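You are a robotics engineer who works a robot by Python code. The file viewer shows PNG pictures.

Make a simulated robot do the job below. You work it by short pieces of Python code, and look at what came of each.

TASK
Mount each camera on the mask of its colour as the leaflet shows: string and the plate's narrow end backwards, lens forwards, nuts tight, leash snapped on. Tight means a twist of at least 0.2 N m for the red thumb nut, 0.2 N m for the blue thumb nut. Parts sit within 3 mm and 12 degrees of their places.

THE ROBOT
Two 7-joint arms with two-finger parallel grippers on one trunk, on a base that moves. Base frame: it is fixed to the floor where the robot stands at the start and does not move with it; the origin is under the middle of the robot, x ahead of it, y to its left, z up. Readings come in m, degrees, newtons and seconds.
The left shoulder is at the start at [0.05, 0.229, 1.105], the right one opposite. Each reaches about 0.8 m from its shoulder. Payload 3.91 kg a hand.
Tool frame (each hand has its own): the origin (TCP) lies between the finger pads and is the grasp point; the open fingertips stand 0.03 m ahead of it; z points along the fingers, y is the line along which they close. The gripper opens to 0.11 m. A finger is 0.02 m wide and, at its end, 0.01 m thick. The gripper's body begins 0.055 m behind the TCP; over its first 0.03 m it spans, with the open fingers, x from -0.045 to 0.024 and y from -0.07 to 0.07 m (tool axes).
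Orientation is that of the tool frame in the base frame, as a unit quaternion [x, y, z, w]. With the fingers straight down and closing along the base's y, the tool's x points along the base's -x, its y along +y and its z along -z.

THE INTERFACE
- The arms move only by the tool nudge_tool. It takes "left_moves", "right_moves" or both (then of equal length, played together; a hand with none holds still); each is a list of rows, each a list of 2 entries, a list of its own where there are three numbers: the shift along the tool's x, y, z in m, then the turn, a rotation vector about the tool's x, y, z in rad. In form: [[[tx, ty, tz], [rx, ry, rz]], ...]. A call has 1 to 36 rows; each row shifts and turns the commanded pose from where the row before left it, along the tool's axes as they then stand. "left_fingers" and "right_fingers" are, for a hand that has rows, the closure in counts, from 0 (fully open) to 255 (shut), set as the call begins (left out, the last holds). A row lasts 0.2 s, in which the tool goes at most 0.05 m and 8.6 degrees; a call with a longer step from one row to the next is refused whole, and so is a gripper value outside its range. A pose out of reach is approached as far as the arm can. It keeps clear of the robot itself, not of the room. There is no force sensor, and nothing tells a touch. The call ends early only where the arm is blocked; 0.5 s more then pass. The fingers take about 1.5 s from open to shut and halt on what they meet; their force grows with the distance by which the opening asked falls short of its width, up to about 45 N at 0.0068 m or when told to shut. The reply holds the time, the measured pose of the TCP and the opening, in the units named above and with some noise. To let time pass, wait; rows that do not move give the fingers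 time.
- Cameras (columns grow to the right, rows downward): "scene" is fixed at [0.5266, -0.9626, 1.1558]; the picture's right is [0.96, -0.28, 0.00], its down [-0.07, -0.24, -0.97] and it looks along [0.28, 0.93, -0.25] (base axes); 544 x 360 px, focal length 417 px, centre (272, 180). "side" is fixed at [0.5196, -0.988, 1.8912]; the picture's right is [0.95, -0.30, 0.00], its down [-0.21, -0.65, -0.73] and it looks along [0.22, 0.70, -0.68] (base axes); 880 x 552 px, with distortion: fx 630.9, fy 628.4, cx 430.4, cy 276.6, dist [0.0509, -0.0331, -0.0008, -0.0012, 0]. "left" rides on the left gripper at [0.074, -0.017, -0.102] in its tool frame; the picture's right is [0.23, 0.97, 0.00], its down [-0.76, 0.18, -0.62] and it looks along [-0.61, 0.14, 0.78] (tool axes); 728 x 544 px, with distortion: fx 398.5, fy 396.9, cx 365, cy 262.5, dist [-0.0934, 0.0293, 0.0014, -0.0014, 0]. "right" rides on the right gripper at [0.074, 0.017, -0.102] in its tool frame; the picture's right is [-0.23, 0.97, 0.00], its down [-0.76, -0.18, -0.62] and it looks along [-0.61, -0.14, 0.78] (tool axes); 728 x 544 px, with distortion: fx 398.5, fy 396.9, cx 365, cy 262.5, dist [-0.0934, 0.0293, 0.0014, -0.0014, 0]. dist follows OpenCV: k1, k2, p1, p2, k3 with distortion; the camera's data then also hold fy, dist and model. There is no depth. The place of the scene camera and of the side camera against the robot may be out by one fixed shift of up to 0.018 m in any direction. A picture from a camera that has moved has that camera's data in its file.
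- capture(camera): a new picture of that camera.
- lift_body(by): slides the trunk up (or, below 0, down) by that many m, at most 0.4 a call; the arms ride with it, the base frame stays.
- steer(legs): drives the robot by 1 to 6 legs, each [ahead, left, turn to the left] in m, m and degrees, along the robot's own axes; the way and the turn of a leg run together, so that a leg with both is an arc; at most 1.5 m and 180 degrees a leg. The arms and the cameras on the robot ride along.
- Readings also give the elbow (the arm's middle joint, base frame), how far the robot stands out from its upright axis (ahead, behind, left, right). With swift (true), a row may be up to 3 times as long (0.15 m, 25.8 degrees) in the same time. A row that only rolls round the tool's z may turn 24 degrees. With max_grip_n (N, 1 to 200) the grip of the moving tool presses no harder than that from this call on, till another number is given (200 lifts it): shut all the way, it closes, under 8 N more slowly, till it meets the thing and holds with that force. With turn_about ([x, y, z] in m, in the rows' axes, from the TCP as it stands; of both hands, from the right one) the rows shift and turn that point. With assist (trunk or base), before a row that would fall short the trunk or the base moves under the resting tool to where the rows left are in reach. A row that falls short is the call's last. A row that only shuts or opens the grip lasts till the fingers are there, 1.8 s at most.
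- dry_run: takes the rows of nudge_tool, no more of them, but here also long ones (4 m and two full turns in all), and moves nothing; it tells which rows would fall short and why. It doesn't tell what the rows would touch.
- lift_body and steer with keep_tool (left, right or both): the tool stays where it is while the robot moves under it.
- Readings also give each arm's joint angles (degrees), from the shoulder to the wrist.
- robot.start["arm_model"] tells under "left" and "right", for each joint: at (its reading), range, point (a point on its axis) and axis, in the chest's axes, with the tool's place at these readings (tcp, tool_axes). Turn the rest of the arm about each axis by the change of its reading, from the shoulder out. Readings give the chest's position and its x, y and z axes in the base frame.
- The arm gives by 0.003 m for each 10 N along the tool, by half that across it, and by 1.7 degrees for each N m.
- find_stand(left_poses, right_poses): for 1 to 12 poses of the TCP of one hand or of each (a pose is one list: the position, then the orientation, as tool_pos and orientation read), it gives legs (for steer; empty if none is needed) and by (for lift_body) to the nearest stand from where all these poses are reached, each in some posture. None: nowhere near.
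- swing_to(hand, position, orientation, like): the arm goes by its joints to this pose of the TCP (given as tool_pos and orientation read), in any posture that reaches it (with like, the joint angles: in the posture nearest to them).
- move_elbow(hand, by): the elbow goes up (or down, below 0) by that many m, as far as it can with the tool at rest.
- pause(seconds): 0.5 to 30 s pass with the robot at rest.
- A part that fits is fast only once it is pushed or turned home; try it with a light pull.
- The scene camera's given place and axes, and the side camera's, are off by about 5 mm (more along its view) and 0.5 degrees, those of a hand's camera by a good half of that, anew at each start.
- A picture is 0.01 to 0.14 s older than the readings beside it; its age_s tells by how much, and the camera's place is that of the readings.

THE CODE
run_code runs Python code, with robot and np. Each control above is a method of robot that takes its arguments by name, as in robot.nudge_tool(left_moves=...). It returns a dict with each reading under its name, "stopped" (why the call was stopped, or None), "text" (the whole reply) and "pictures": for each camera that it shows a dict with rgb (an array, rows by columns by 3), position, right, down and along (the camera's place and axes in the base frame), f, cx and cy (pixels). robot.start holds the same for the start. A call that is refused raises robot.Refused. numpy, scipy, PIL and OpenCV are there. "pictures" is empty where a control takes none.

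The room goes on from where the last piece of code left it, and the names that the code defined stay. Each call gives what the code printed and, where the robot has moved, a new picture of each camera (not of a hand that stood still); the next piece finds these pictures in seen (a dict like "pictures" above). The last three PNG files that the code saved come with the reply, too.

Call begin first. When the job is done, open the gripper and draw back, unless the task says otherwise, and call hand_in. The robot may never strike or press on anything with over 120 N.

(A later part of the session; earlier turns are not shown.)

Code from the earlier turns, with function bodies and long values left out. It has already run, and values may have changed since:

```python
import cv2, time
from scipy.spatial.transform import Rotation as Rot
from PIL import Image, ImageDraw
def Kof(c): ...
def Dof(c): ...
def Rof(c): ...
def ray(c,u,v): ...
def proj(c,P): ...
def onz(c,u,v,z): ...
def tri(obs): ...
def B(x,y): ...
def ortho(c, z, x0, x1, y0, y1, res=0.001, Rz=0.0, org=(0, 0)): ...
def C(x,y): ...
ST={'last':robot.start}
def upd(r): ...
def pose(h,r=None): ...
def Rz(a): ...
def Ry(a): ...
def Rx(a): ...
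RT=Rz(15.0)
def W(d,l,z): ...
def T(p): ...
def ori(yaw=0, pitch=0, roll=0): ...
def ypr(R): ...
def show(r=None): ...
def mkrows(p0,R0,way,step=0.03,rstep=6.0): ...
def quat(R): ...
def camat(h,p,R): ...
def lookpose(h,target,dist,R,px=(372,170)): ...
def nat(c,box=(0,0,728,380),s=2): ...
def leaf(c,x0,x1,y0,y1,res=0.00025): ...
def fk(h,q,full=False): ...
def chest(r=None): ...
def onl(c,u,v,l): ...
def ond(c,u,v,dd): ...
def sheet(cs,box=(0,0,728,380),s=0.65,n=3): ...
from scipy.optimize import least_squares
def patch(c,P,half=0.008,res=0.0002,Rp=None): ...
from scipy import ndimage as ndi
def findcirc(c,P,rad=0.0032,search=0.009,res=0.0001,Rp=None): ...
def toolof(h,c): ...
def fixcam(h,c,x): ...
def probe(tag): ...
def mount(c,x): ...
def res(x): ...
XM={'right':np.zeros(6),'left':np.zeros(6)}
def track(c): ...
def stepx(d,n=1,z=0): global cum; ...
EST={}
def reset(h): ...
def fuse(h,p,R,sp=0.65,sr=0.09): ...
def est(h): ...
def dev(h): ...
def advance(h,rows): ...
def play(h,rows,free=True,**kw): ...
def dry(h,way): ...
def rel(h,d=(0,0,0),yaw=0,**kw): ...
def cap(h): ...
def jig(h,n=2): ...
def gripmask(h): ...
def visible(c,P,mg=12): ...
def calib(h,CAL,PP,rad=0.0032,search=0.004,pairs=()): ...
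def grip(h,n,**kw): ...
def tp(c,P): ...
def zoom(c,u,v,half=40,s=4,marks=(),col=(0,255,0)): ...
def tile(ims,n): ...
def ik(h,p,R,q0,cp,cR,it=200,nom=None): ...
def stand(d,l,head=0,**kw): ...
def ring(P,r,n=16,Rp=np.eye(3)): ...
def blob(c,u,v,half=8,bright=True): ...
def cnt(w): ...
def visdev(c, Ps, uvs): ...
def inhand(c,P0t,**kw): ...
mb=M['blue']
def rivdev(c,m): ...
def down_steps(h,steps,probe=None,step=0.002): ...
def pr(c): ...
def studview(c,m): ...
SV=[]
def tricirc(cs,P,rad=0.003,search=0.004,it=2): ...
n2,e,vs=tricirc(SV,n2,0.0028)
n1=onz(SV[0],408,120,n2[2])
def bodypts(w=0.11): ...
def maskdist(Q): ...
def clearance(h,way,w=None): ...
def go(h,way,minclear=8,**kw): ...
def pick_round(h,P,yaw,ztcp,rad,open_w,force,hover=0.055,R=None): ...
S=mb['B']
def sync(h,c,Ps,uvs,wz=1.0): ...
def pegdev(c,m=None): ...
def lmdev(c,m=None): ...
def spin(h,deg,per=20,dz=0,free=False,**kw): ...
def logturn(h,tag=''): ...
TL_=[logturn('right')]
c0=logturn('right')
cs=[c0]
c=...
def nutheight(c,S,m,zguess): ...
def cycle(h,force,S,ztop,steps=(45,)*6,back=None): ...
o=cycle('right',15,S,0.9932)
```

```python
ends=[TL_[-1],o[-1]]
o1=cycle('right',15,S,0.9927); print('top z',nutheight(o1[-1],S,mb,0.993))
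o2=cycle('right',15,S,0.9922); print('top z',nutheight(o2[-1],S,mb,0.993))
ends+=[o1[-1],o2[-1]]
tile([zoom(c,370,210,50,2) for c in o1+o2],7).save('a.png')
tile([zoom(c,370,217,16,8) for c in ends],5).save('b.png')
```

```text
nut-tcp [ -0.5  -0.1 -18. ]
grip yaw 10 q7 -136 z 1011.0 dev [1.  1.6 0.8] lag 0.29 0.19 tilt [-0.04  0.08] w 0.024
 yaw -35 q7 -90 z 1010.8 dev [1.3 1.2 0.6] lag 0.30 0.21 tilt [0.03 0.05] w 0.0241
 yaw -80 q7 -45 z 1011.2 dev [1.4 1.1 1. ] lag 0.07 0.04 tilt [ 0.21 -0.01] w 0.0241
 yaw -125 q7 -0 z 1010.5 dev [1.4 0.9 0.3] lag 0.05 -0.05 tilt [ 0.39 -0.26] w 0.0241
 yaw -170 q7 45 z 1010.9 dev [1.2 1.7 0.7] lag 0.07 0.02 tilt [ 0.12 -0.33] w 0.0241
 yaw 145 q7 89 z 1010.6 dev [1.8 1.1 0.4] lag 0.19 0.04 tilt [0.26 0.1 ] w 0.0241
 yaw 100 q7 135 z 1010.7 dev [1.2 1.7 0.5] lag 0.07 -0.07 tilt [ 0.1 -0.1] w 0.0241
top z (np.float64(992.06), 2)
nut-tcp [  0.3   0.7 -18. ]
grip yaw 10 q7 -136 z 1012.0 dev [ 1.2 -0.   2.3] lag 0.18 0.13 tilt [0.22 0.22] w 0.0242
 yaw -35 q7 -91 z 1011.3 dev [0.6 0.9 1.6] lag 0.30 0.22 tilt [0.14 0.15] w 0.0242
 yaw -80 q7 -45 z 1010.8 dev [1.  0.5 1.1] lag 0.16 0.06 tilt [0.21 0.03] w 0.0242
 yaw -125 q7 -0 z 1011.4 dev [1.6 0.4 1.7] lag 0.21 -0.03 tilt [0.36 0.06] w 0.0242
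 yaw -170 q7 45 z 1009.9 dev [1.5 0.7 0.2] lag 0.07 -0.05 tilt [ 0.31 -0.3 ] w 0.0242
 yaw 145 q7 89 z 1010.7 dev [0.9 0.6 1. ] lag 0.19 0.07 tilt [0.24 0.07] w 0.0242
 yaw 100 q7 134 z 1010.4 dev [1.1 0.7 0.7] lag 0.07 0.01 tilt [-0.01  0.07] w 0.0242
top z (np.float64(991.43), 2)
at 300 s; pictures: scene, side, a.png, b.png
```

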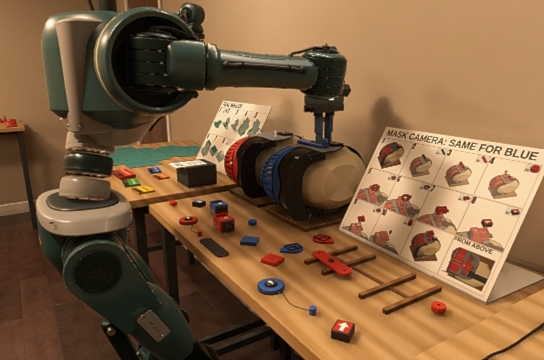

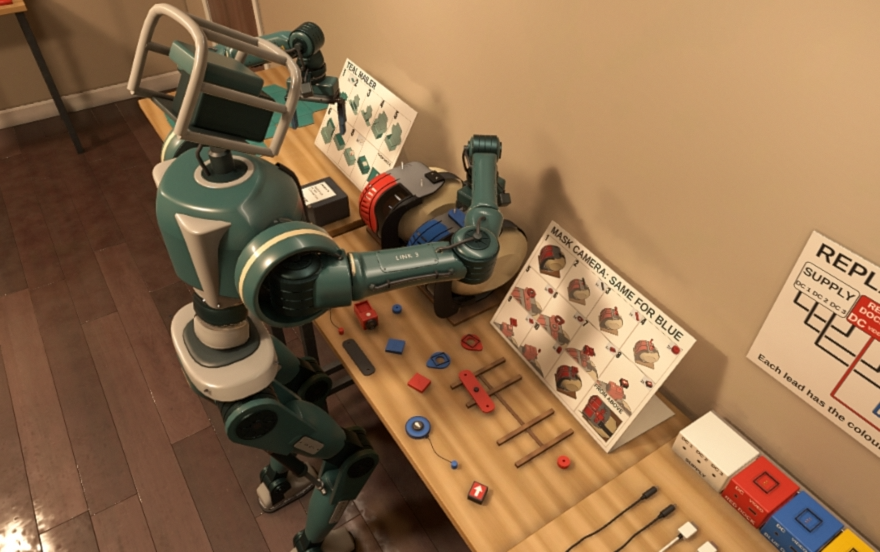

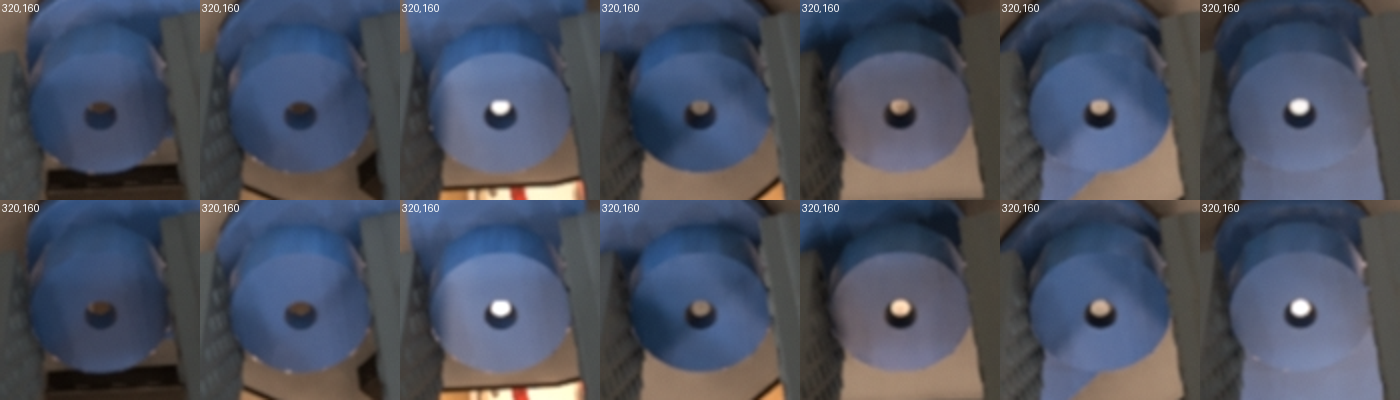

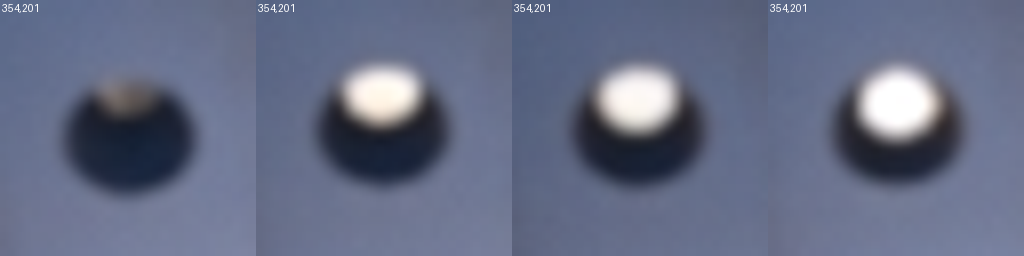

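```python
def tighten(h,force,S,ztop,back=270,stepd=15,total=270,stop=0.85,base=0.1):
    grip(h,cnt(0.034)); spin(h,-back,23)
    EST[h]['free']=True; c=cap(h); EST[h]['free']=False
    hp=findcirc(c,np.r_[S[:2],ztop],rad=0.0027,search=0.004)[0]; e=1000*T(hp-c['tp']); print('nut-tcp',e.round(1))
    rel(h,(e[0],e[1],e[2]+17.5),free=False,quiet=True)
    w=grip(h,255,max_grip_n=force); out=[logturn(h,'grip')]; done=0
    while done<total:
        spin(h,stepd,8); done+=stepd; out.append(logturn(h))
        if out[-1]['lag']>stop: break
    return out,done
o,done=tighten('right',25,S,0.9915); print(done)
tile([zoom(c,370,210,45,2) for c in o],7).save('a.png')
```

```text
nut-tcp [ -0.1  -0.2 -18.2]
grip yaw 10 q7 -136 z 1009.9 dev [-0.4  1.1  0.9] lag 0.29 0.25 tilt [0.05 0.27] w 0.0236
 yaw -5 q7 -121 z 1010.0 dev [-0.3  0.7  1. ] lag 0.78 0.48 tilt [0.13 0.32] w 0.0236
 yaw -20 q7 -106 z 1009.9 dev [0.  0.5 0.9] lag 0.30 0.10 tilt [0.13 0.19] w 0.0236
 yaw -35 q7 -91 z 1009.8 dev [-0.4  0.9  0.8] lag 0.19 0.19 tilt [0.29 0.19] w 0.0236
 yaw -50 q7 -76 z 1009.7 dev [0.1 1.1 0.7] lag 0.34 0.35 tilt [0.36 0.21] w 0.0236
 yaw -65 q7 -61 z 1009.6 dev [0.1 1.5 0.6] lag 0.46 0.38 tilt [ 0.3 -0. ] w 0.0236
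 yaw -80 q7 -46 z 1010.3 dev [1.  1.5 1.3] lag 0.58 0.35 tilt [0.06 0.1 ] w 0.0236
 yaw -95 q7 -31 z 1009.9 dev [0.7 1.4 0.9] lag 0.55 0.22 tilt [ 0.22 -0.  ] w 0.0236
 yaw -110 q7 -16 z 1009.8 dev [1.2 1.3 0.8] lag 0.87 0.63 tilt [ 0.38 -0.1 ] w 0.0236
 yaw -125 q7 -1 z 1010.9 dev [1.2 1.2 1.9] lag 0.53 0.33 tilt [ 0.23 -0.17] w 0.0236
 yaw -140 q7 14 z 1009.7 dev [0.8 0.4 0.7] lag 0.44 0.21 tilt [ 0.29 -0.1 ] w 0.0236
 yaw -155 q7 29 z 1009.8 dev [1.1 0.2 0.8] lag 0.50 0.48 tilt [ 0.32 -0.09] w 0.0237
 yaw -170 q7 44 z 1010.4 dev [0.6 0.5 1.4] lag 0.88 0.50 tilt [0.34 0.1 ] w 0.024
 yaw 175 q7 59 z 1009.8 dev [ 0.8 -0.2  0.8] lag 0.55 0.46 tilt [0.34 0.09] w 0.0235
 yaw 160 q7 74 z 1010.1 dev [-1.1  1.5  1.1] lag 0.53 0.37 tilt [ 0.47 -0.05] w 0.0221
 yaw 145 q7 89 z 1009.7 dev [-1.2  2.3  0.7] lag 0.77 0.44 tilt [0.27 0.02] w 0.0221
 yaw 130 q7 104 z 1009.8 dev [0.5 2.4 0.8] lag 0.92 0.70 tilt [0.31 0.18] w 0.0221
 yaw 115 q7 118 z 1010.3 dev [0.4 2.2 1.3] lag 1.07 0.99 tilt [0.28 0.08] w 0.0221
255
at 319 s; pictures: scene, right, side, a.png
```

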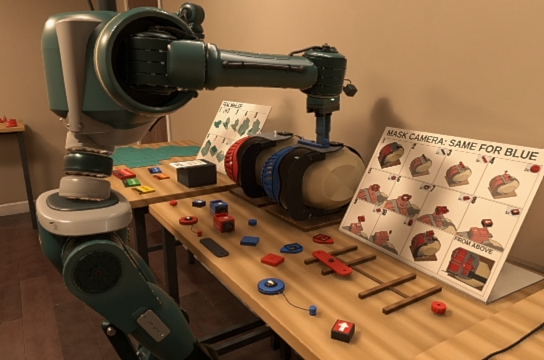

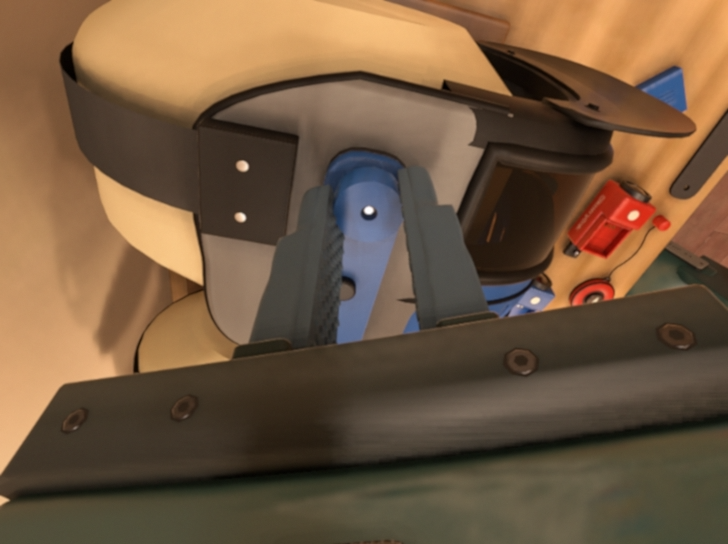

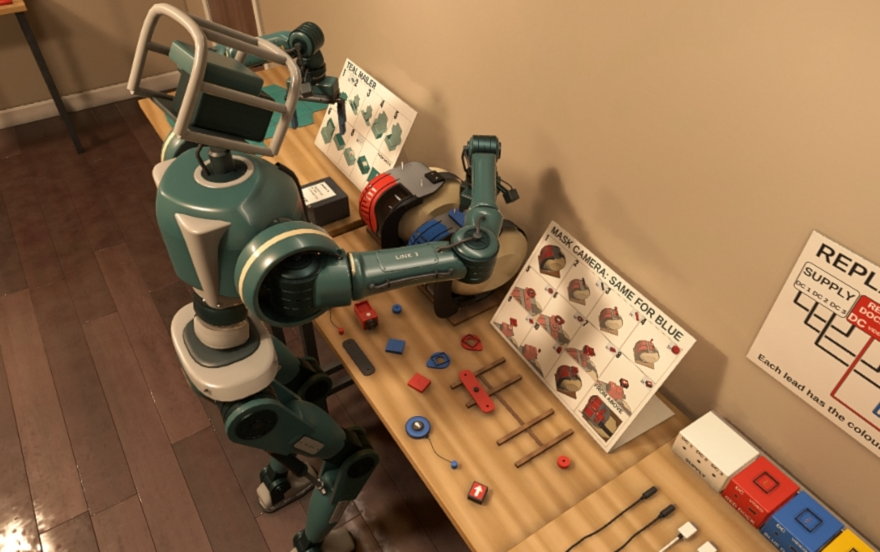

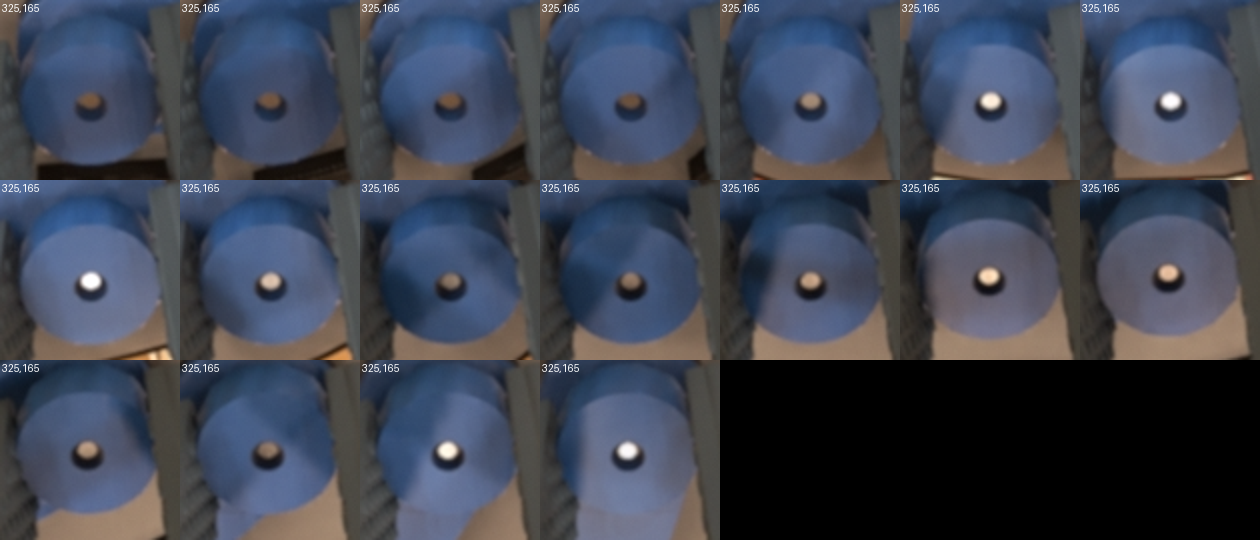

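```python
def relmotion(ca,cb,zplane=0.972,zlo=0.76,box=None):
    # true motion of the tool between two close pictures, from features on the mask's top
    g0=cv2.cvtColor(ca['rgb'],cv2.COLOR_RGB2GRAY); g1=cv2.cvtColor(cb['rgb'],cv2.COLOR_RGB2GRAY)
    msk=np.zeros_like(g0); msk[8:345,8:720]=255
    w=max(ca['w'],cb['w']); F=[[x,s*y,z] for x in(-0.011,0.011) for s in(-1,1) for y,z in((w/2+0.013,0.032),(w/2+0.021,0.005),(w/2+0.03,-0.055))]
    cv2.fillConvexPoly(msk,cv2.convexHull(tp(ca,np.array(F)).astype(np.int32)),0)
    cv2.fillPoly(msk,[np.array([(0,385),(728,262),(728,544),(0,544)] if ca['hand']=='right' else [(0,270),(728,375),(728,544),(0,544)])],0); msk=cv2.erode(msk,np.ones((15,15),np.uint8))
    pts=cv2.goodFeaturesToTrack(g0,120,0.01,8,mask=msk); p1,st,er=cv2.calcOpticalFlowPyrLK(g0,g1,pts,None,winSize=(17,17),maxLevel=2)
    ok=st[:,0]==1; pts,p1=pts[ok,0],p1[ok,0]; P3=[]
    for p in pts:
        d=ray(ca,*p); ts=np.arange(0.08,0.6,0.003); Q=ca['position']+ts[:,None]*d; hit=(maskdist(Q@RT)<0)|(Q[:,2]<zlo)
        P3.append(Q[np.argmax(hit)] if hit.any() else Q[-1])
    P3=np.array(P3)
    def f(x):
        d=dict(ca); d['tp']=ca['tp']+x[:3]; d['tR']=Rot.from_rotvec(x[3:]).as_matrix()@ca['tR']
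        return (proj(mount(d,XM[ca['hand']]),P3)-p1).ravel()
    s=least_squares(f,np.zeros(6),loss='cauchy',f_scale=0.2,x_scale=0.001); return (T(s.x[:3])*1000).round(2),np.degrees(T(s.x[3:])).round(2)
def springback(h):
    upd(robot.pause(seconds=0.5)); ca=logturn(h,'held'); grip(h,cnt(0.034)); upd(robot.pause(seconds=0.5)); cb=logturn(h,'open')
    t,r=relmotion(ca,cb); print('moved',t,r,'=> twist about %.2f N m'%(-r[2]/1.7)); return ca,cb
ca,cb=springback('right')
tile([zoom(c,370,210,45,4) for c in (ca,cb)],7).save('a.png')
```

```text
held yaw 115 q7 119 z 1009.9 dev [0.2 2.4 0.9] lag 0.46 0.41 tilt [0.33 0.1 ] w 0.0221
open yaw 115 q7 119 z 1009.5 dev [-0.4  0.8  0.5] lag 0.31 0.24 tilt [0.09 0.31] w 0.0345
moved [-0.06 -1.11 -0.19] [-0.43  0.18 -0.22] => twist about 0.13 N m
at 321 s; pictures: scene, right, side, a.png
```

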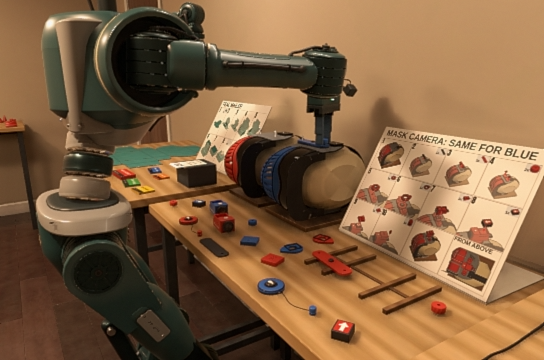

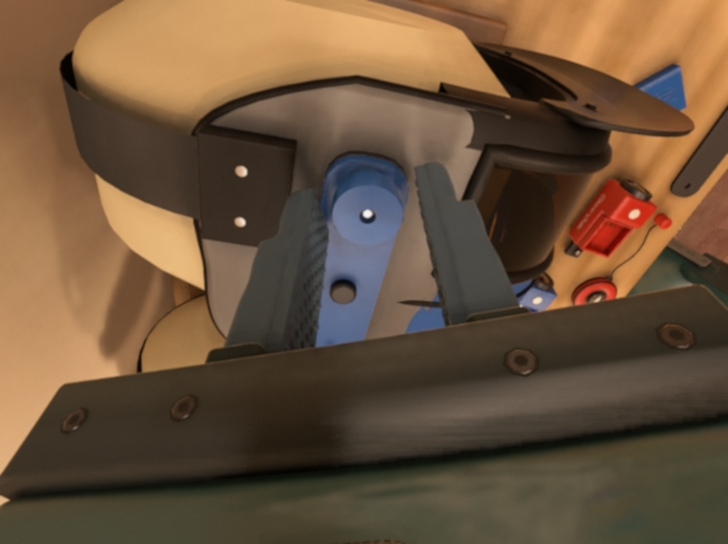

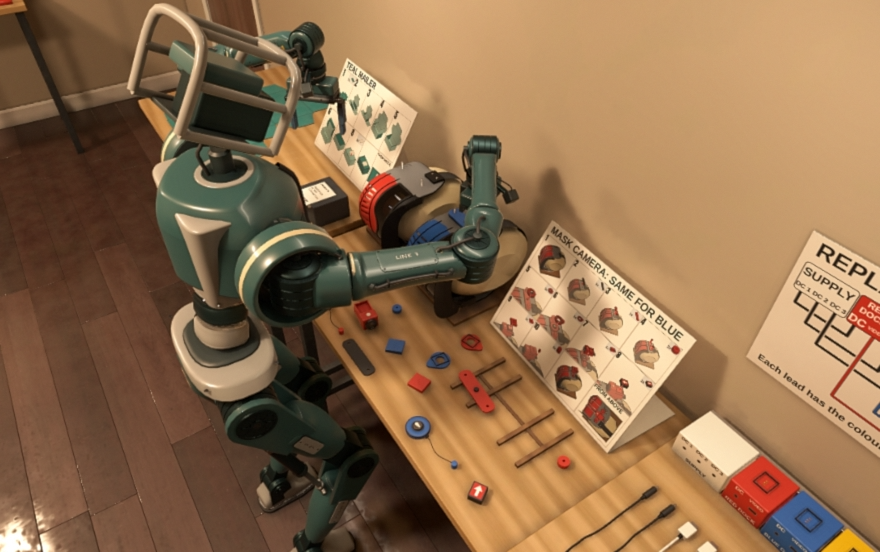

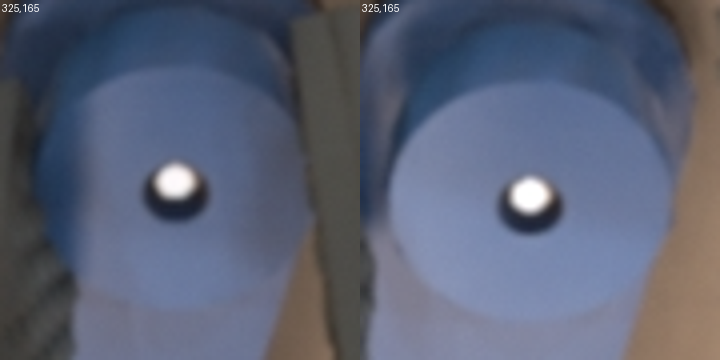

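```python
def polar(c,P,r0=0.008,r1=0.016,nth=720,res=0.00005):
    th=np.radians(np.arange(nth)*360/nth); rr=np.arange(r0,r1,res); Rr,TH_=np.meshgrid(rr,th,indexing='ij')
    Q=np.array(P)+(Rr*np.cos(TH_))[...,None]*RT[:,0]+(Rr*np.sin(TH_))[...,None]*RT[:,1]
    uv=proj(c,Q.reshape(-1,3)).reshape(Rr.shape+(2,)).astype(np.float32)
    return cv2.remap(c['rgb'],uv[...,0],uv[...,1],cv2.INTER_CUBIC)
def enh(a):
    a=a.astype(float); lo,hi=np.percentile(a,1),np.percentile(a,99); return np.clip((a-lo)/(hi-lo)*255,0,255).astype(np.uint8)
hp=findcirc(cb,np.r_[S[:2],0.9915],rad=0.0027,search=0.004)[0]
hq=findcirc(SV[2],n2,rad=0.0027,search=0.004)[0]
tile([Image.fromarray(enh(patch(cb,hp,0.021,0.00007)[0])),Image.fromarray(enh(patch(SV[2],hq,0.021,0.00007)[0]))],2).save('a.png')
tile([Image.fromarray(enh(polar(cb,hp))).resize((1440,320)),Image.fromarray(enh(polar(SV[2],hq))).resize((1440,320))],1).save('b.png')
```

```text
at 321 s; pictures: a.png, b.png
```

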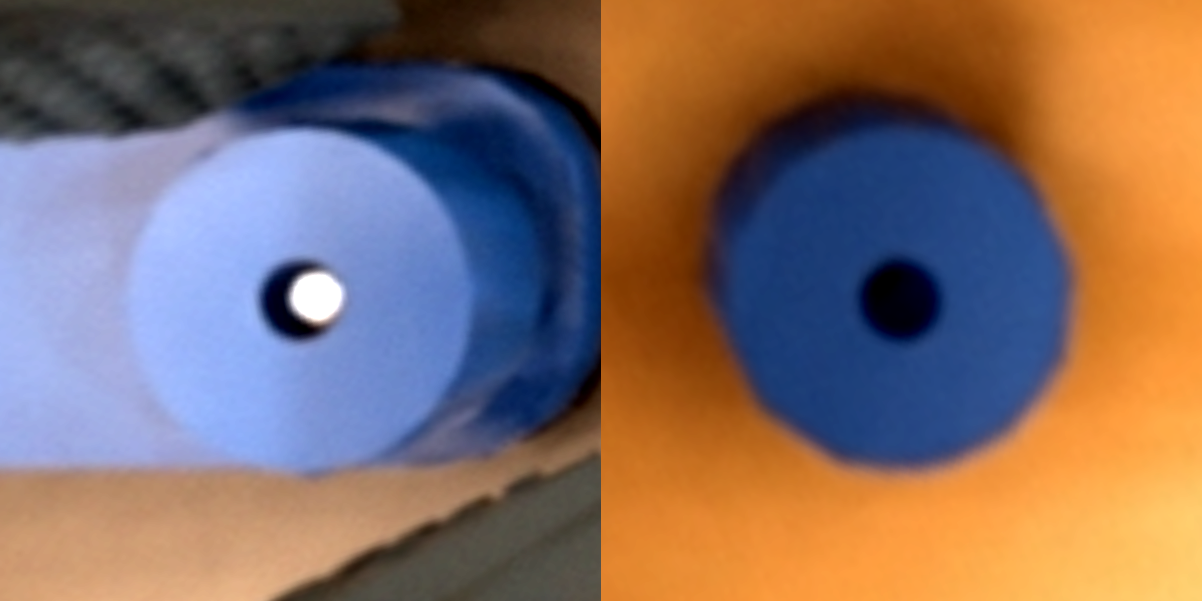

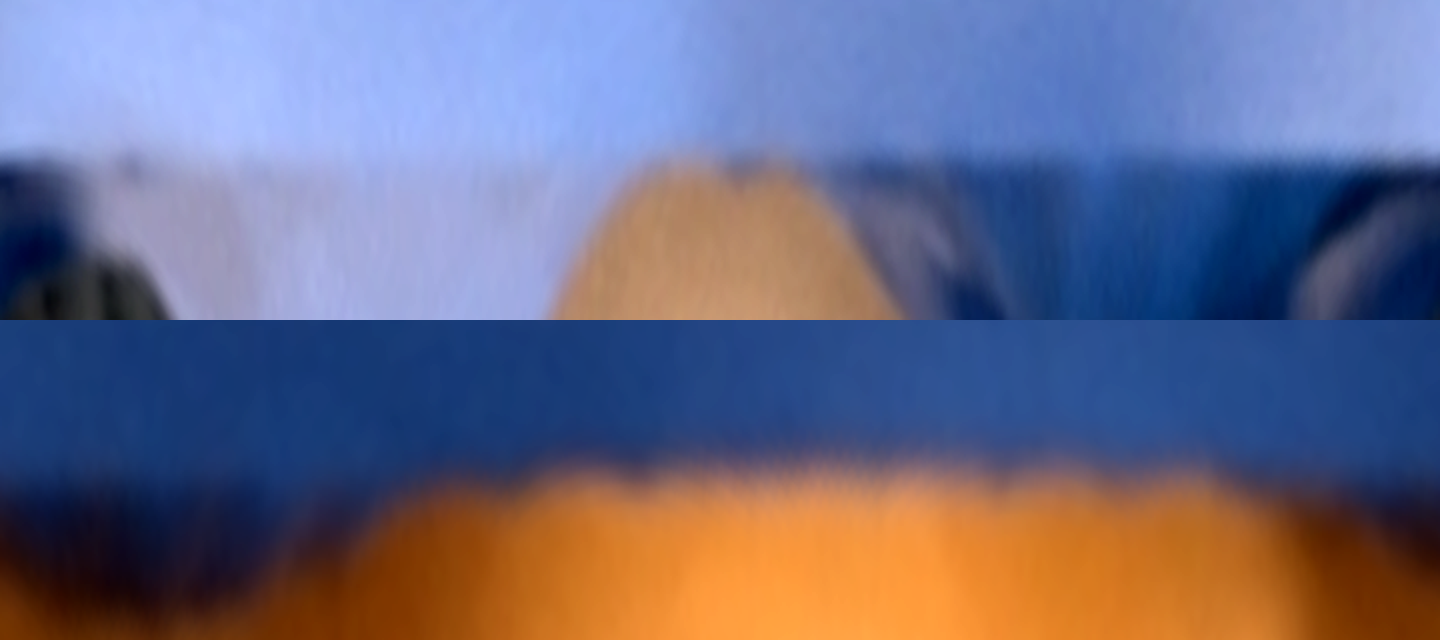

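```python
def capavg(h,n=6):
    f=EST[h]['free']; EST[h]['free']=True; cs=[cap(h) for i in range(n)]; EST[h]['free']=f
    c=dict(cs[0]); c['rgb']=np.mean([x['rgb'].astype(np.float32) for x in cs],0); return c
def ribs(c,S,ztop):
    c8=dict(c); c8['rgb']=c['rgb'].astype(np.uint8)
    hp=findcirc(c8,np.r_[S[:2],ztop],rad=0.0027,search=0.004)[0]
    v=c['position']-hp; a0=np.arctan2(v[1],v[0]); th=a0+np.radians(np.arange(-80,80,0.25)); zz=np.arange(0.001,-0.0165,-0.0001)
    Zz,TH_=np.meshgrid(zz,th,indexing='ij'); Q=hp+np.stack([0.012*np.cos(TH_),0.012*np.sin(TH_),Zz],-1)
    uv=proj(c,Q.reshape(-1,3)).reshape(Zz.shape+(2,)).astype(np.float32); im=cv2.remap(c['rgb'],uv[...,0],uv[...,1],cv2.INTER_CUBIC)
    g=np.log(im.sum(2)+10); hp_=ndi.gaussian_filter(g,(6,3))-ndi.gaussian_filter(g,(6,25))
    return Image.fromarray(np.clip(128+hp_*3000,0,255).astype(np.uint8)).convert('RGB'),Image.fromarray(enh(patch(c,hp,0.02,0.0001)[0]))
grip('right',cnt(0.044)); k0=capavg('right')
spin('right',-45,23); grip('right',255,max_grip_n=45); logturn('right','grip')
for i in range(3): spin('right',15,8); logturn('right')
grip('right',cnt(0.044)); upd(robot.pause(seconds=0.5)); k1=capavg('right')
a0_,b0_=ribs(k0,S,0.9915); a1_,b1_=ribs(k1,S,0.9915)
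tile([a0_,a1_],1).save('a.png'); tile([b0_,b1_],2).save('b.png')
```

```text
grip yaw 160 q7 74 z 1009.7 dev [0.3 1.  0.7] lag 0.41 0.34 tilt [0.32 0.07] w 0.0224
 yaw 145 q7 89 z 1009.2 dev [0.5 1.  0.2] lag 0.89 0.56 tilt [0.29 0.09] w 0.0223
 yaw 130 q7 104 z 1009.5 dev [0.5 1.4 0.5] lag 0.92 0.64 tilt [ 0.29 -0.03] w 0.0223
 yaw 115 q7 118 z 1010.5 dev [0.3 2.1 1.5] lag 1.48 1.44 tilt [ 0.3  -0.07] w 0.0231
at 327 s; pictures: scene, right, side, a.png, b.png
```

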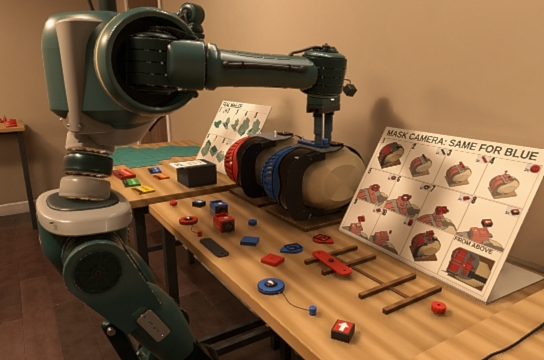

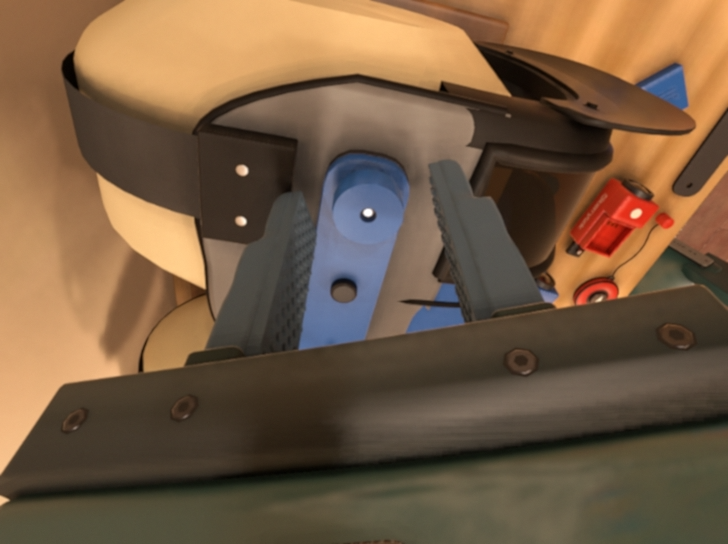

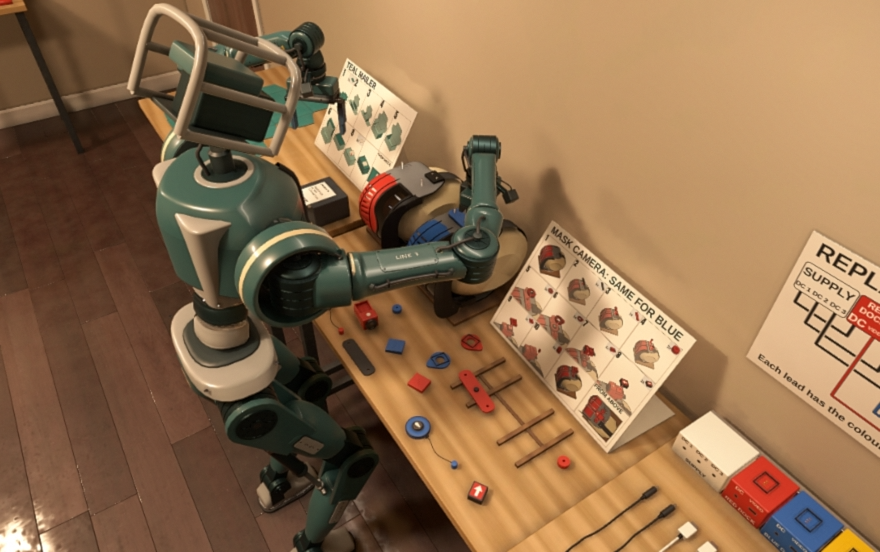

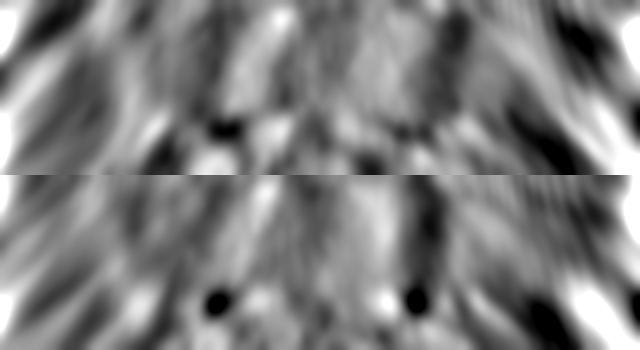

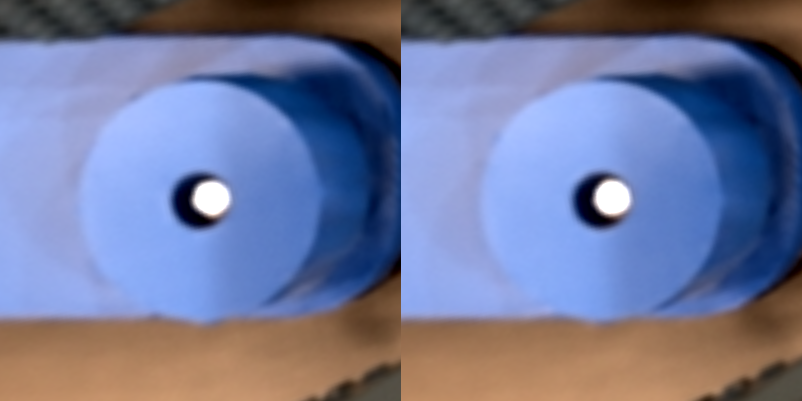

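```python
rel('right',(0,0,50),step=0.015,quiet=True)
p,R=est('right')
spin('right',-200,23,free=True)
go('right',[(W(0.85,-0.16,1.08),ori(-20)),(W(0.735,-0.119,1.0),ori(0,15)),(W(0.745,-0.119,0.87),ori(0,15))],fingers=cnt(0.042))
c=jig('right',1); Pw,s_,v=findcirc(c,n1,rad=0.0027,search=0.005); print(T(Pw),T(n1)); Image.fromarray(v).save('a.png'); n1=Pw
```

```text
right cmd [ 744.3 -118.2  870.3] [-0.36 15.06  0.04] dev [-0.1  0.1  0. ] [ 0.   -0.01 -0.04] w 0.0423 q [79, 16, -107, 122, -124, 84, -68]
[ 0.7777 -0.1191  0.7755] [ 0.7784 -0.1188  0.7755]
at 334 s; pictures: scene, right, side, a.png
```

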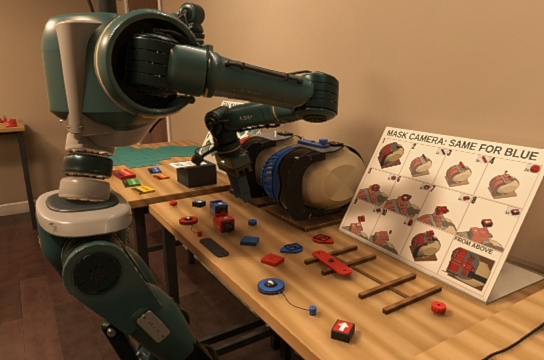

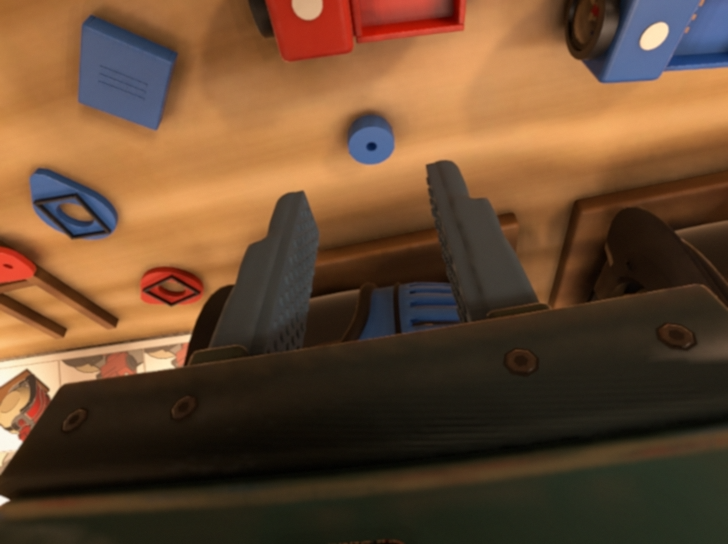

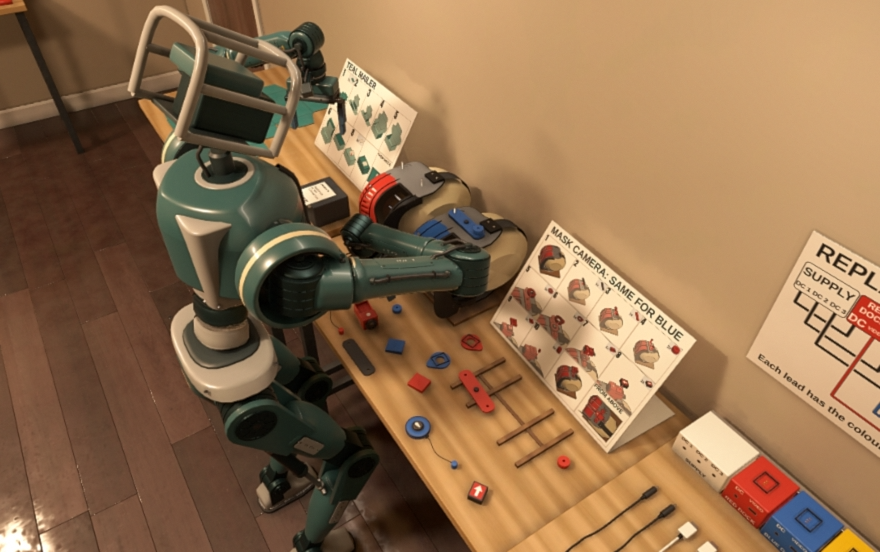

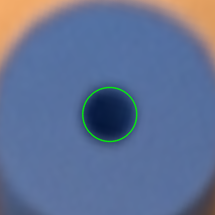

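```python
def armclear(h):
    cp,cR=chest(); P,Rt,pts,ax=fk(h,ST['last'][h+'_joint angles'],True); pts=cp+pts@cR.T
    seg=np.array([pts[3]+(pts[5]-pts[3])*t for t in np.linspace(0,1,8)]); rad=np.linspace(0.075,0.05,8)
    return T(pts[3]).round(3),round(1000*(maskdist(seg@RT)-rad).min())
print(armclear('right'))
R=ori(0,15); G=np.r_[n1[:2],0.771]-0.024*R[:,2]
go('right',(G-0.02*R[:,2],R),step=0.015); print(armclear('right')); c=jig('right',1)
Pw,s_,v=findcirc(c,n1,rad=0.0027,search=0.004); G=np.r_[Pw[:2],0.771]-0.024*R[:,2]
go('right',(G,R),step=0.008); print(armclear('right'))
c=cap('right'); Pw,s_,v=findcirc(c,n1,rad=0.0027,search=0.004); print('nut-tcp',1000*T(Pw-c['tp']))
print(grip('right',255,max_grip_n=25))
rel('right',(0,0,6),step=0.003,quiet=True); rel('right',(-15,0,40),step=0.015)
c=cap('right'); Pw,s_,v=findcirc(c,c['tp']+W(0.0062,0,-0.0187),rad=0.0027,search=0.004); off1=Pw-c['tp']; print('nut-tcp',1000*T(off1)); Image.fromarray(v).save('a.png')
```

```text
(array([ 0.776, -0.4  ,  1.117]), 127)
right cmd [ 766.7 -119.4  813.6] [-0.04 15.05 -0.03] dev [ 0.9 -0.9  0.4] [-0.09 -0.12 -0.13] w 0.0423 q [74, 16, -112, 113, -130, 77, -72]
(array([ 0.769, -0.4  ,  1.092]), 85)
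right cmd [ 771.2 -118.8  794.3] [-0.02 15.02 -0.02] dev [-0.2  0.3  0.7] [-0.1  -0.14 -0.15] w 0.0423 q [72, 15, -113, 110, -132, 75, -73]
(array([ 0.767, -0.396,  1.083]), 73)
nut-tcp [  6.4205  -0.4319 -18.8594]
0.0223
right cmd [ 755.7 -118.8  840.2] [ 0.03 15.03 -0.04] dev [-1.9  0.1  0. ] [-0.   -0.03  0.15] w 0.0223 q [76, 16, -110, 118, -128, 81, -70]
nut-tcp [  6.3    0.05 -18.7 ]
at 341 s; pictures: scene, right, side, a.png
```

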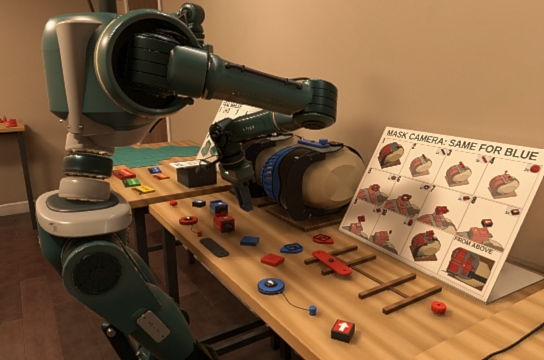

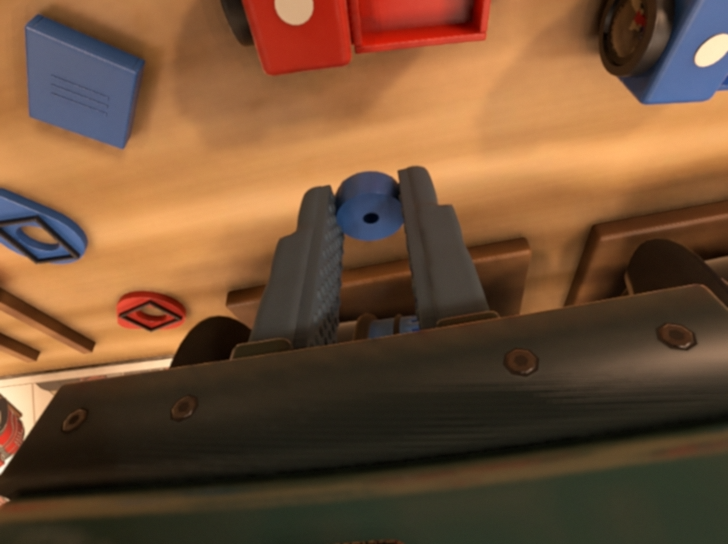

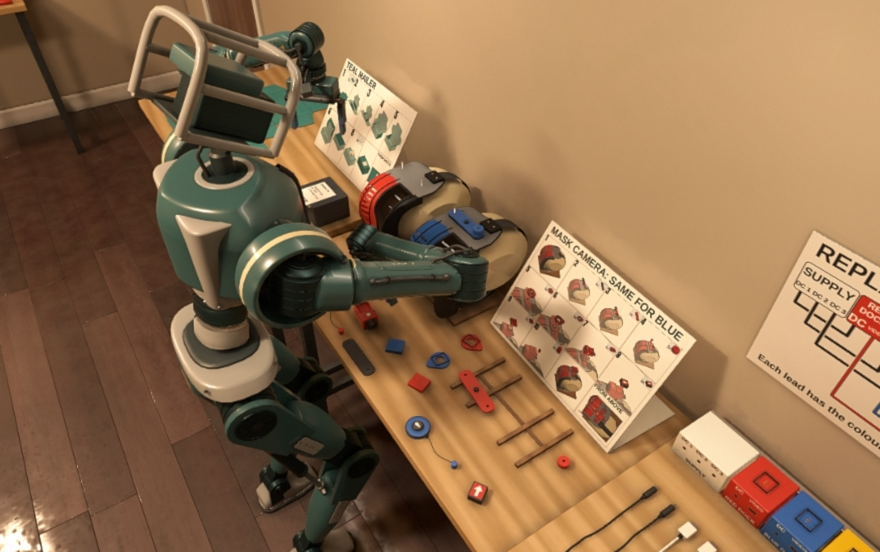

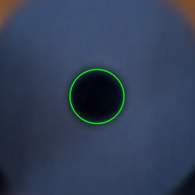

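```python
S=mb['A']; R=ori(0,15); off=np.r_[off1[:2],0]
go('right',[(W(0.745,-0.119,1.0),R),(W(0.80,-0.11,1.07),R),(S-off+W(0.022,0,0.07),R)])
go('right',(S-off+W(0.022,0,0.040),R),step=0.015)
c=jig('right',1); studview(c,mb)
```

```text
right cmd [ 984.5  -84.9 1057.6] [ 0.28 14.94 -0.14] dev [ 0.2  0.3 -0.1] [-0.02  0.01  0.03] w 0.0223 q [96, 6, -88, 70, -99, 88, -116]
right cmd [ 982.9  -87.1 1028.7] [ 0.1  14.97 -0.07] dev [-0.1 -0.3  0.1] [-0.07  0.03  0.08] w 0.0223 q [93, 7, -89, 71, -101, 86, -115]
rivets seen-mapped [[0.76, -0.67], [0.6, -0.71]]
at 346 s; pictures: scene, right, side, a.png
```

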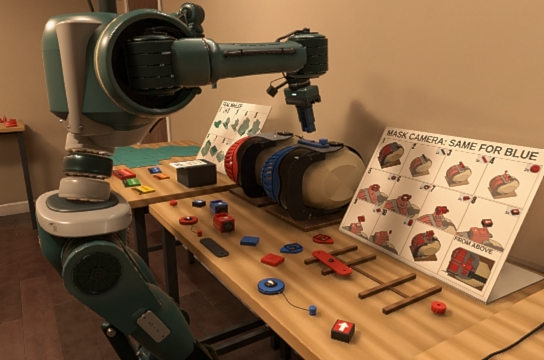

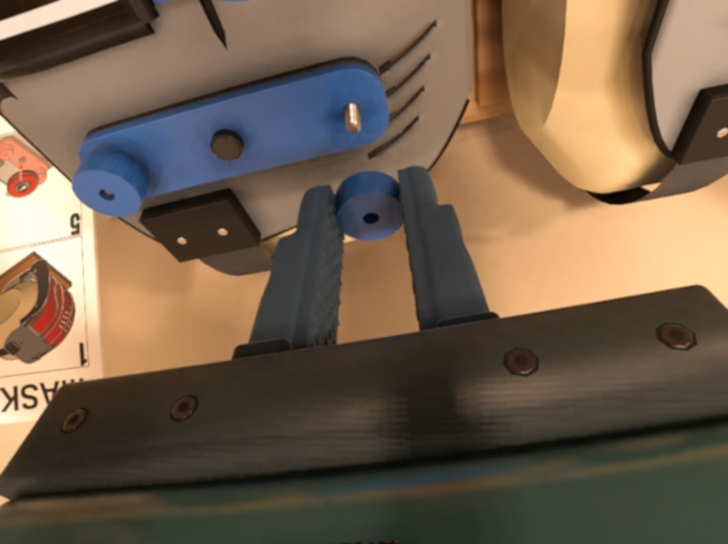

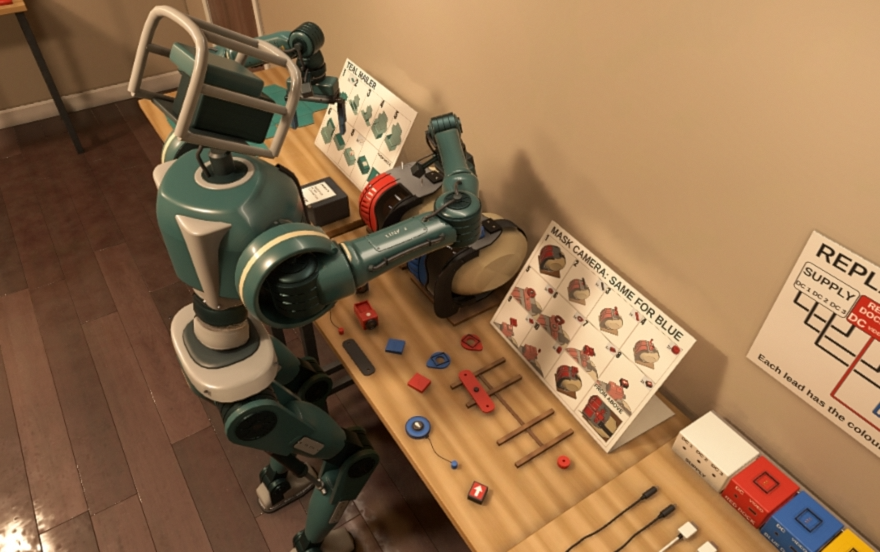

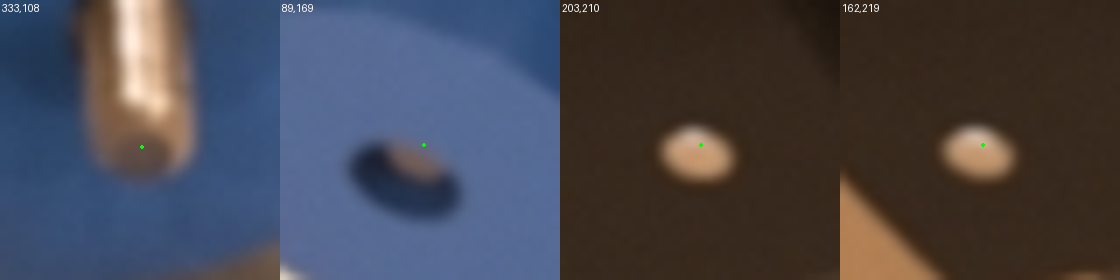

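```python
def rivpx(c,m):
    Ps=[];uv=[]
    for k in('r1','r2'):
        P=m[k]; u=proj(c,P)[0]
        if not(14<u[0]<713 and 14<u[1]<330): continue
        b=blob(c,*u,half=9); b=blob(c,*b,half=9); px=c['rgb'][int(round(b[1])),int(round(b[0]))]
        if px[0]>130 and np.hypot(*(np.array(b)-u))<9: Ps.append(P); uv.append(b)
    return Ps,uv
Ps,uv=rivpx(c,mb); sync('right',c,Ps+[S],uv+[(333+141/7-.5,108+156/7-.5)])
go('right',(S-off+W(0,0,0.0342+0.003),R),step=0.008,free=False,check=False)
EST['right']['free']=True; c=cap('right'); print(lmdev(c))
c=down_steps('right',[2,2,2,2,2,1.5,1.5,1],lmdev)
Pw,s_,v=findcirc(c,c['tp']+W(0.0062,0,-0.0187),rad=0.0027,search=0.004); print('nut-tcp',1000*T(Pw-c['tp']))
```

```text
sync [-0.11  0.16 -0.56] res px [ 0.1 -0.2  0.2  0.  -0.2  0. ]
right cmd [ 961.   -86.8 1025.8] [ 0. 15. -0.] dev [ 1.  -0.7  0.3] [ 0.02  0.04 -0.16] w 0.0223 q [93, 9, -89, 78, -101, 87, -110]
[('r1', [-0.09, 2.39]), ('r2', [-0.06, 2.65])]
z 1023.8 dev [-1.   0.2  0.7] camdev [-1.2 -1.1  1.2] rot [ 0.02  0.04 -0.16] w 0.0223 [('r1', [1.29, 1.33]), ('r2', [1.29, 1.48])]
z 1021.8 dev [-1.   0.2  0.9] camdev [-1.1 -0.1  2.4] rot [ 0.02  0.04 -0.16] w 0.0223 [('r1', [-0.24, 1.1]), ('r2', [-0.34, 1.41])]
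z 1019.8 dev [-0.4 -0.6  0.9] camdev [-0.1 -0.2  1.2] rot [ 0.15  0.14 -0.14] w 0.0223 [('r1', [-0.22, 1.24]), ('r2', [-0.21, 1.43])]
z 1017.8 dev [-0.1 -0.4  0.3] camdev [-0.4 -1.9  1.3] rot [ 0.02  0.04 -0.16] w 0.0223 [('r1', [-0.31, 1.31]), ('r2', [-0.4, 1.58])]
z 1015.8 dev [ 0.5 -0.2  1.2] camdev [-0.6 -0.4  0.2] rot [ 0.02  0.04 -0.16] w 0.0223 [('r1', [-0.29, 1.26]), ('r2', [-0.31, 1.44])]
z 1014.3 dev [-0.7  1.1  1.8] camdev [0.  0.4 1. ] rot [ 0.02  0.04 -0.16] w 0.0223 [('r1', [-0.14, 1.0]), ('r2', [-0.2, 1.23])]
z 1012.8 dev [-0.4  0.7  1.3] camdev [ 0.1 -0.2  0.4] rot [ 0.14  0.03 -0.14] w 0.0223 [('r1', [0.41, 0.4]), ('r2', [0.48, 0.51])]
z 1011.8 dev [-0.3  0.7  2.3] camdev [ 0.1 -0.2  1.4] rot [ 0.15  0.14 -0.14] w 0.0223 [('r1', [-0.86, 1.12]), ('r2', [-0.8, 1.39])]
nut-tcp [  6.275   0.1   -18.7  ]
at 352 s; pictures: scene, right, side
```

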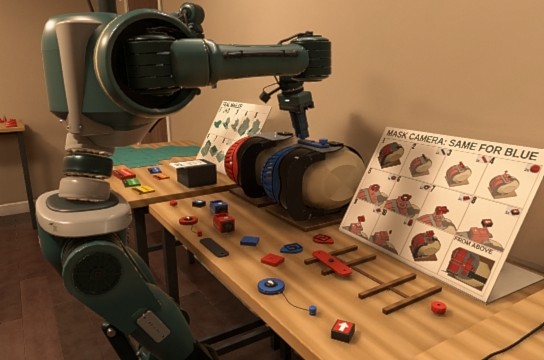

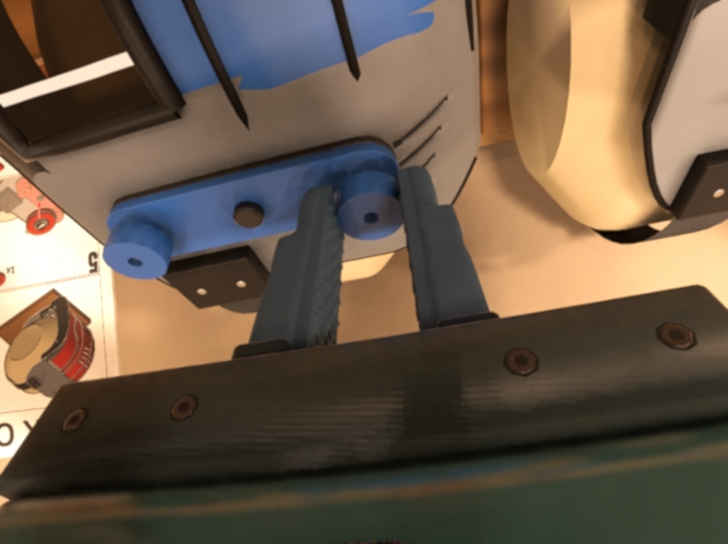

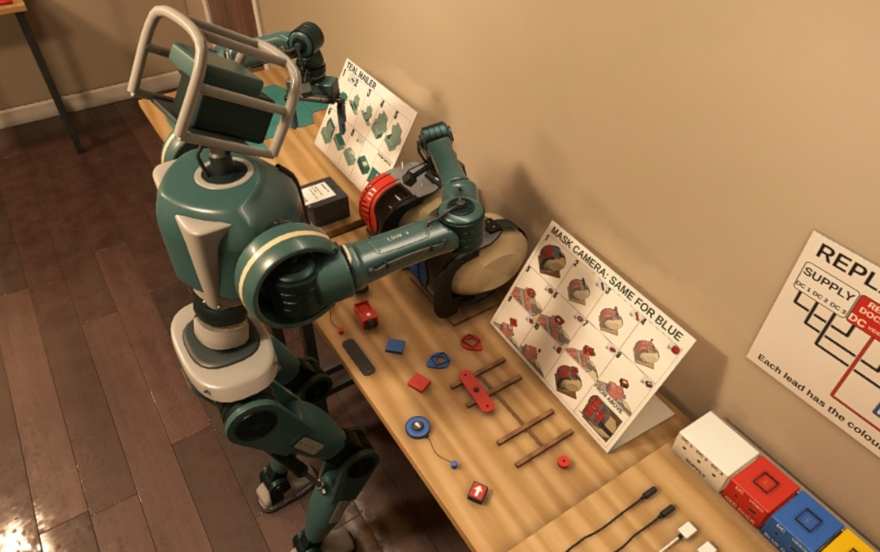

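```python
rel('right',(0,0,1.7),free=False,quiet=True); grip('right',cnt(0.036))
go('right',[(est('right')[0]+[0,0,0.004],R),(np.r_[S[:2],1.017],ori(10))],step=0.004,rstep=4)
c=jig('right',1)
def centre_on_nut(h,S,ztop):
    f=EST[h]['free']; EST[h]['free']=True; c=cap(h); EST[h]['free']=f
    hp=findcirc(c,np.r_[S[:2],ztop],rad=0.0027,search=0.004)[0]; e=1000*T(hp-c['tp']); print('nut-tcp',e.round(1))
    rel(h,(e[0],e[1],e[2]+17.5),free=False,quiet=True,step=0.003)
def start_thread(h,S,ztop,force=20):
    centre_on_nut(h,S,ztop); print(grip(h,255,max_grip_n=force)); rel(h,(0,0,-2.2),free=False,quiet=True); logturn(h,'push')
    for i in range(3): spin(h,90,15); c=logturn(h)
    rel(h,(0,0,4.6),free=False,quiet=True); c2=logturn(h,'pull'); print('moved under pull',relmotion(c,c2)[0]); rel(h,(0,0,-2.6),free=False,quiet=True)
    return c
c=start_thread('right',S,0.9947); ends=[c]
```

```text
right cmd [ 967.3  -87.1 1016.8] [10.02  0.02  0.11] dev [-0.1 -0.8 -0.7] [ 0.23 -0.01  0.05] w 0.0354 q [91, 4, -87, 61, -90, 93, -132]
nut-tcp [  0.5   1.2 -22.3]
0.0236
push yaw 10 q7 -132 z 1013.8 dev [ 0.2 -0.6  3.8] lag -0.02 -0.22 tilt [-0.02 -0.14] w 0.0235
 yaw -80 q7 -42 z 1013.4 dev [-0.  -0.7  3.4] lag 0.19 0.18 tilt [ 0.15 -0.04] w 0.0235
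 yaw -170 q7 48 z 1012.9 dev [0.1 0.4 2.9] lag 0.20 0.07 tilt [ 0.21 -0.26] w 0.0233
 yaw 100 q7 138 z 1012.2 dev [-0.3 -0.3  2.2] lag -0.17 -0.22 tilt [-0.08 -0.43] w 0.0232
pull yaw 100 q7 138 z 1012.2 dev [-0.3 -0.2 -2.4] lag -0.32 -0.31 tilt [-0.09 -0.39] w 0.0232
moved under pull [0.1  0.04 0.01]
at 364 s; pictures: scene, right, side
```

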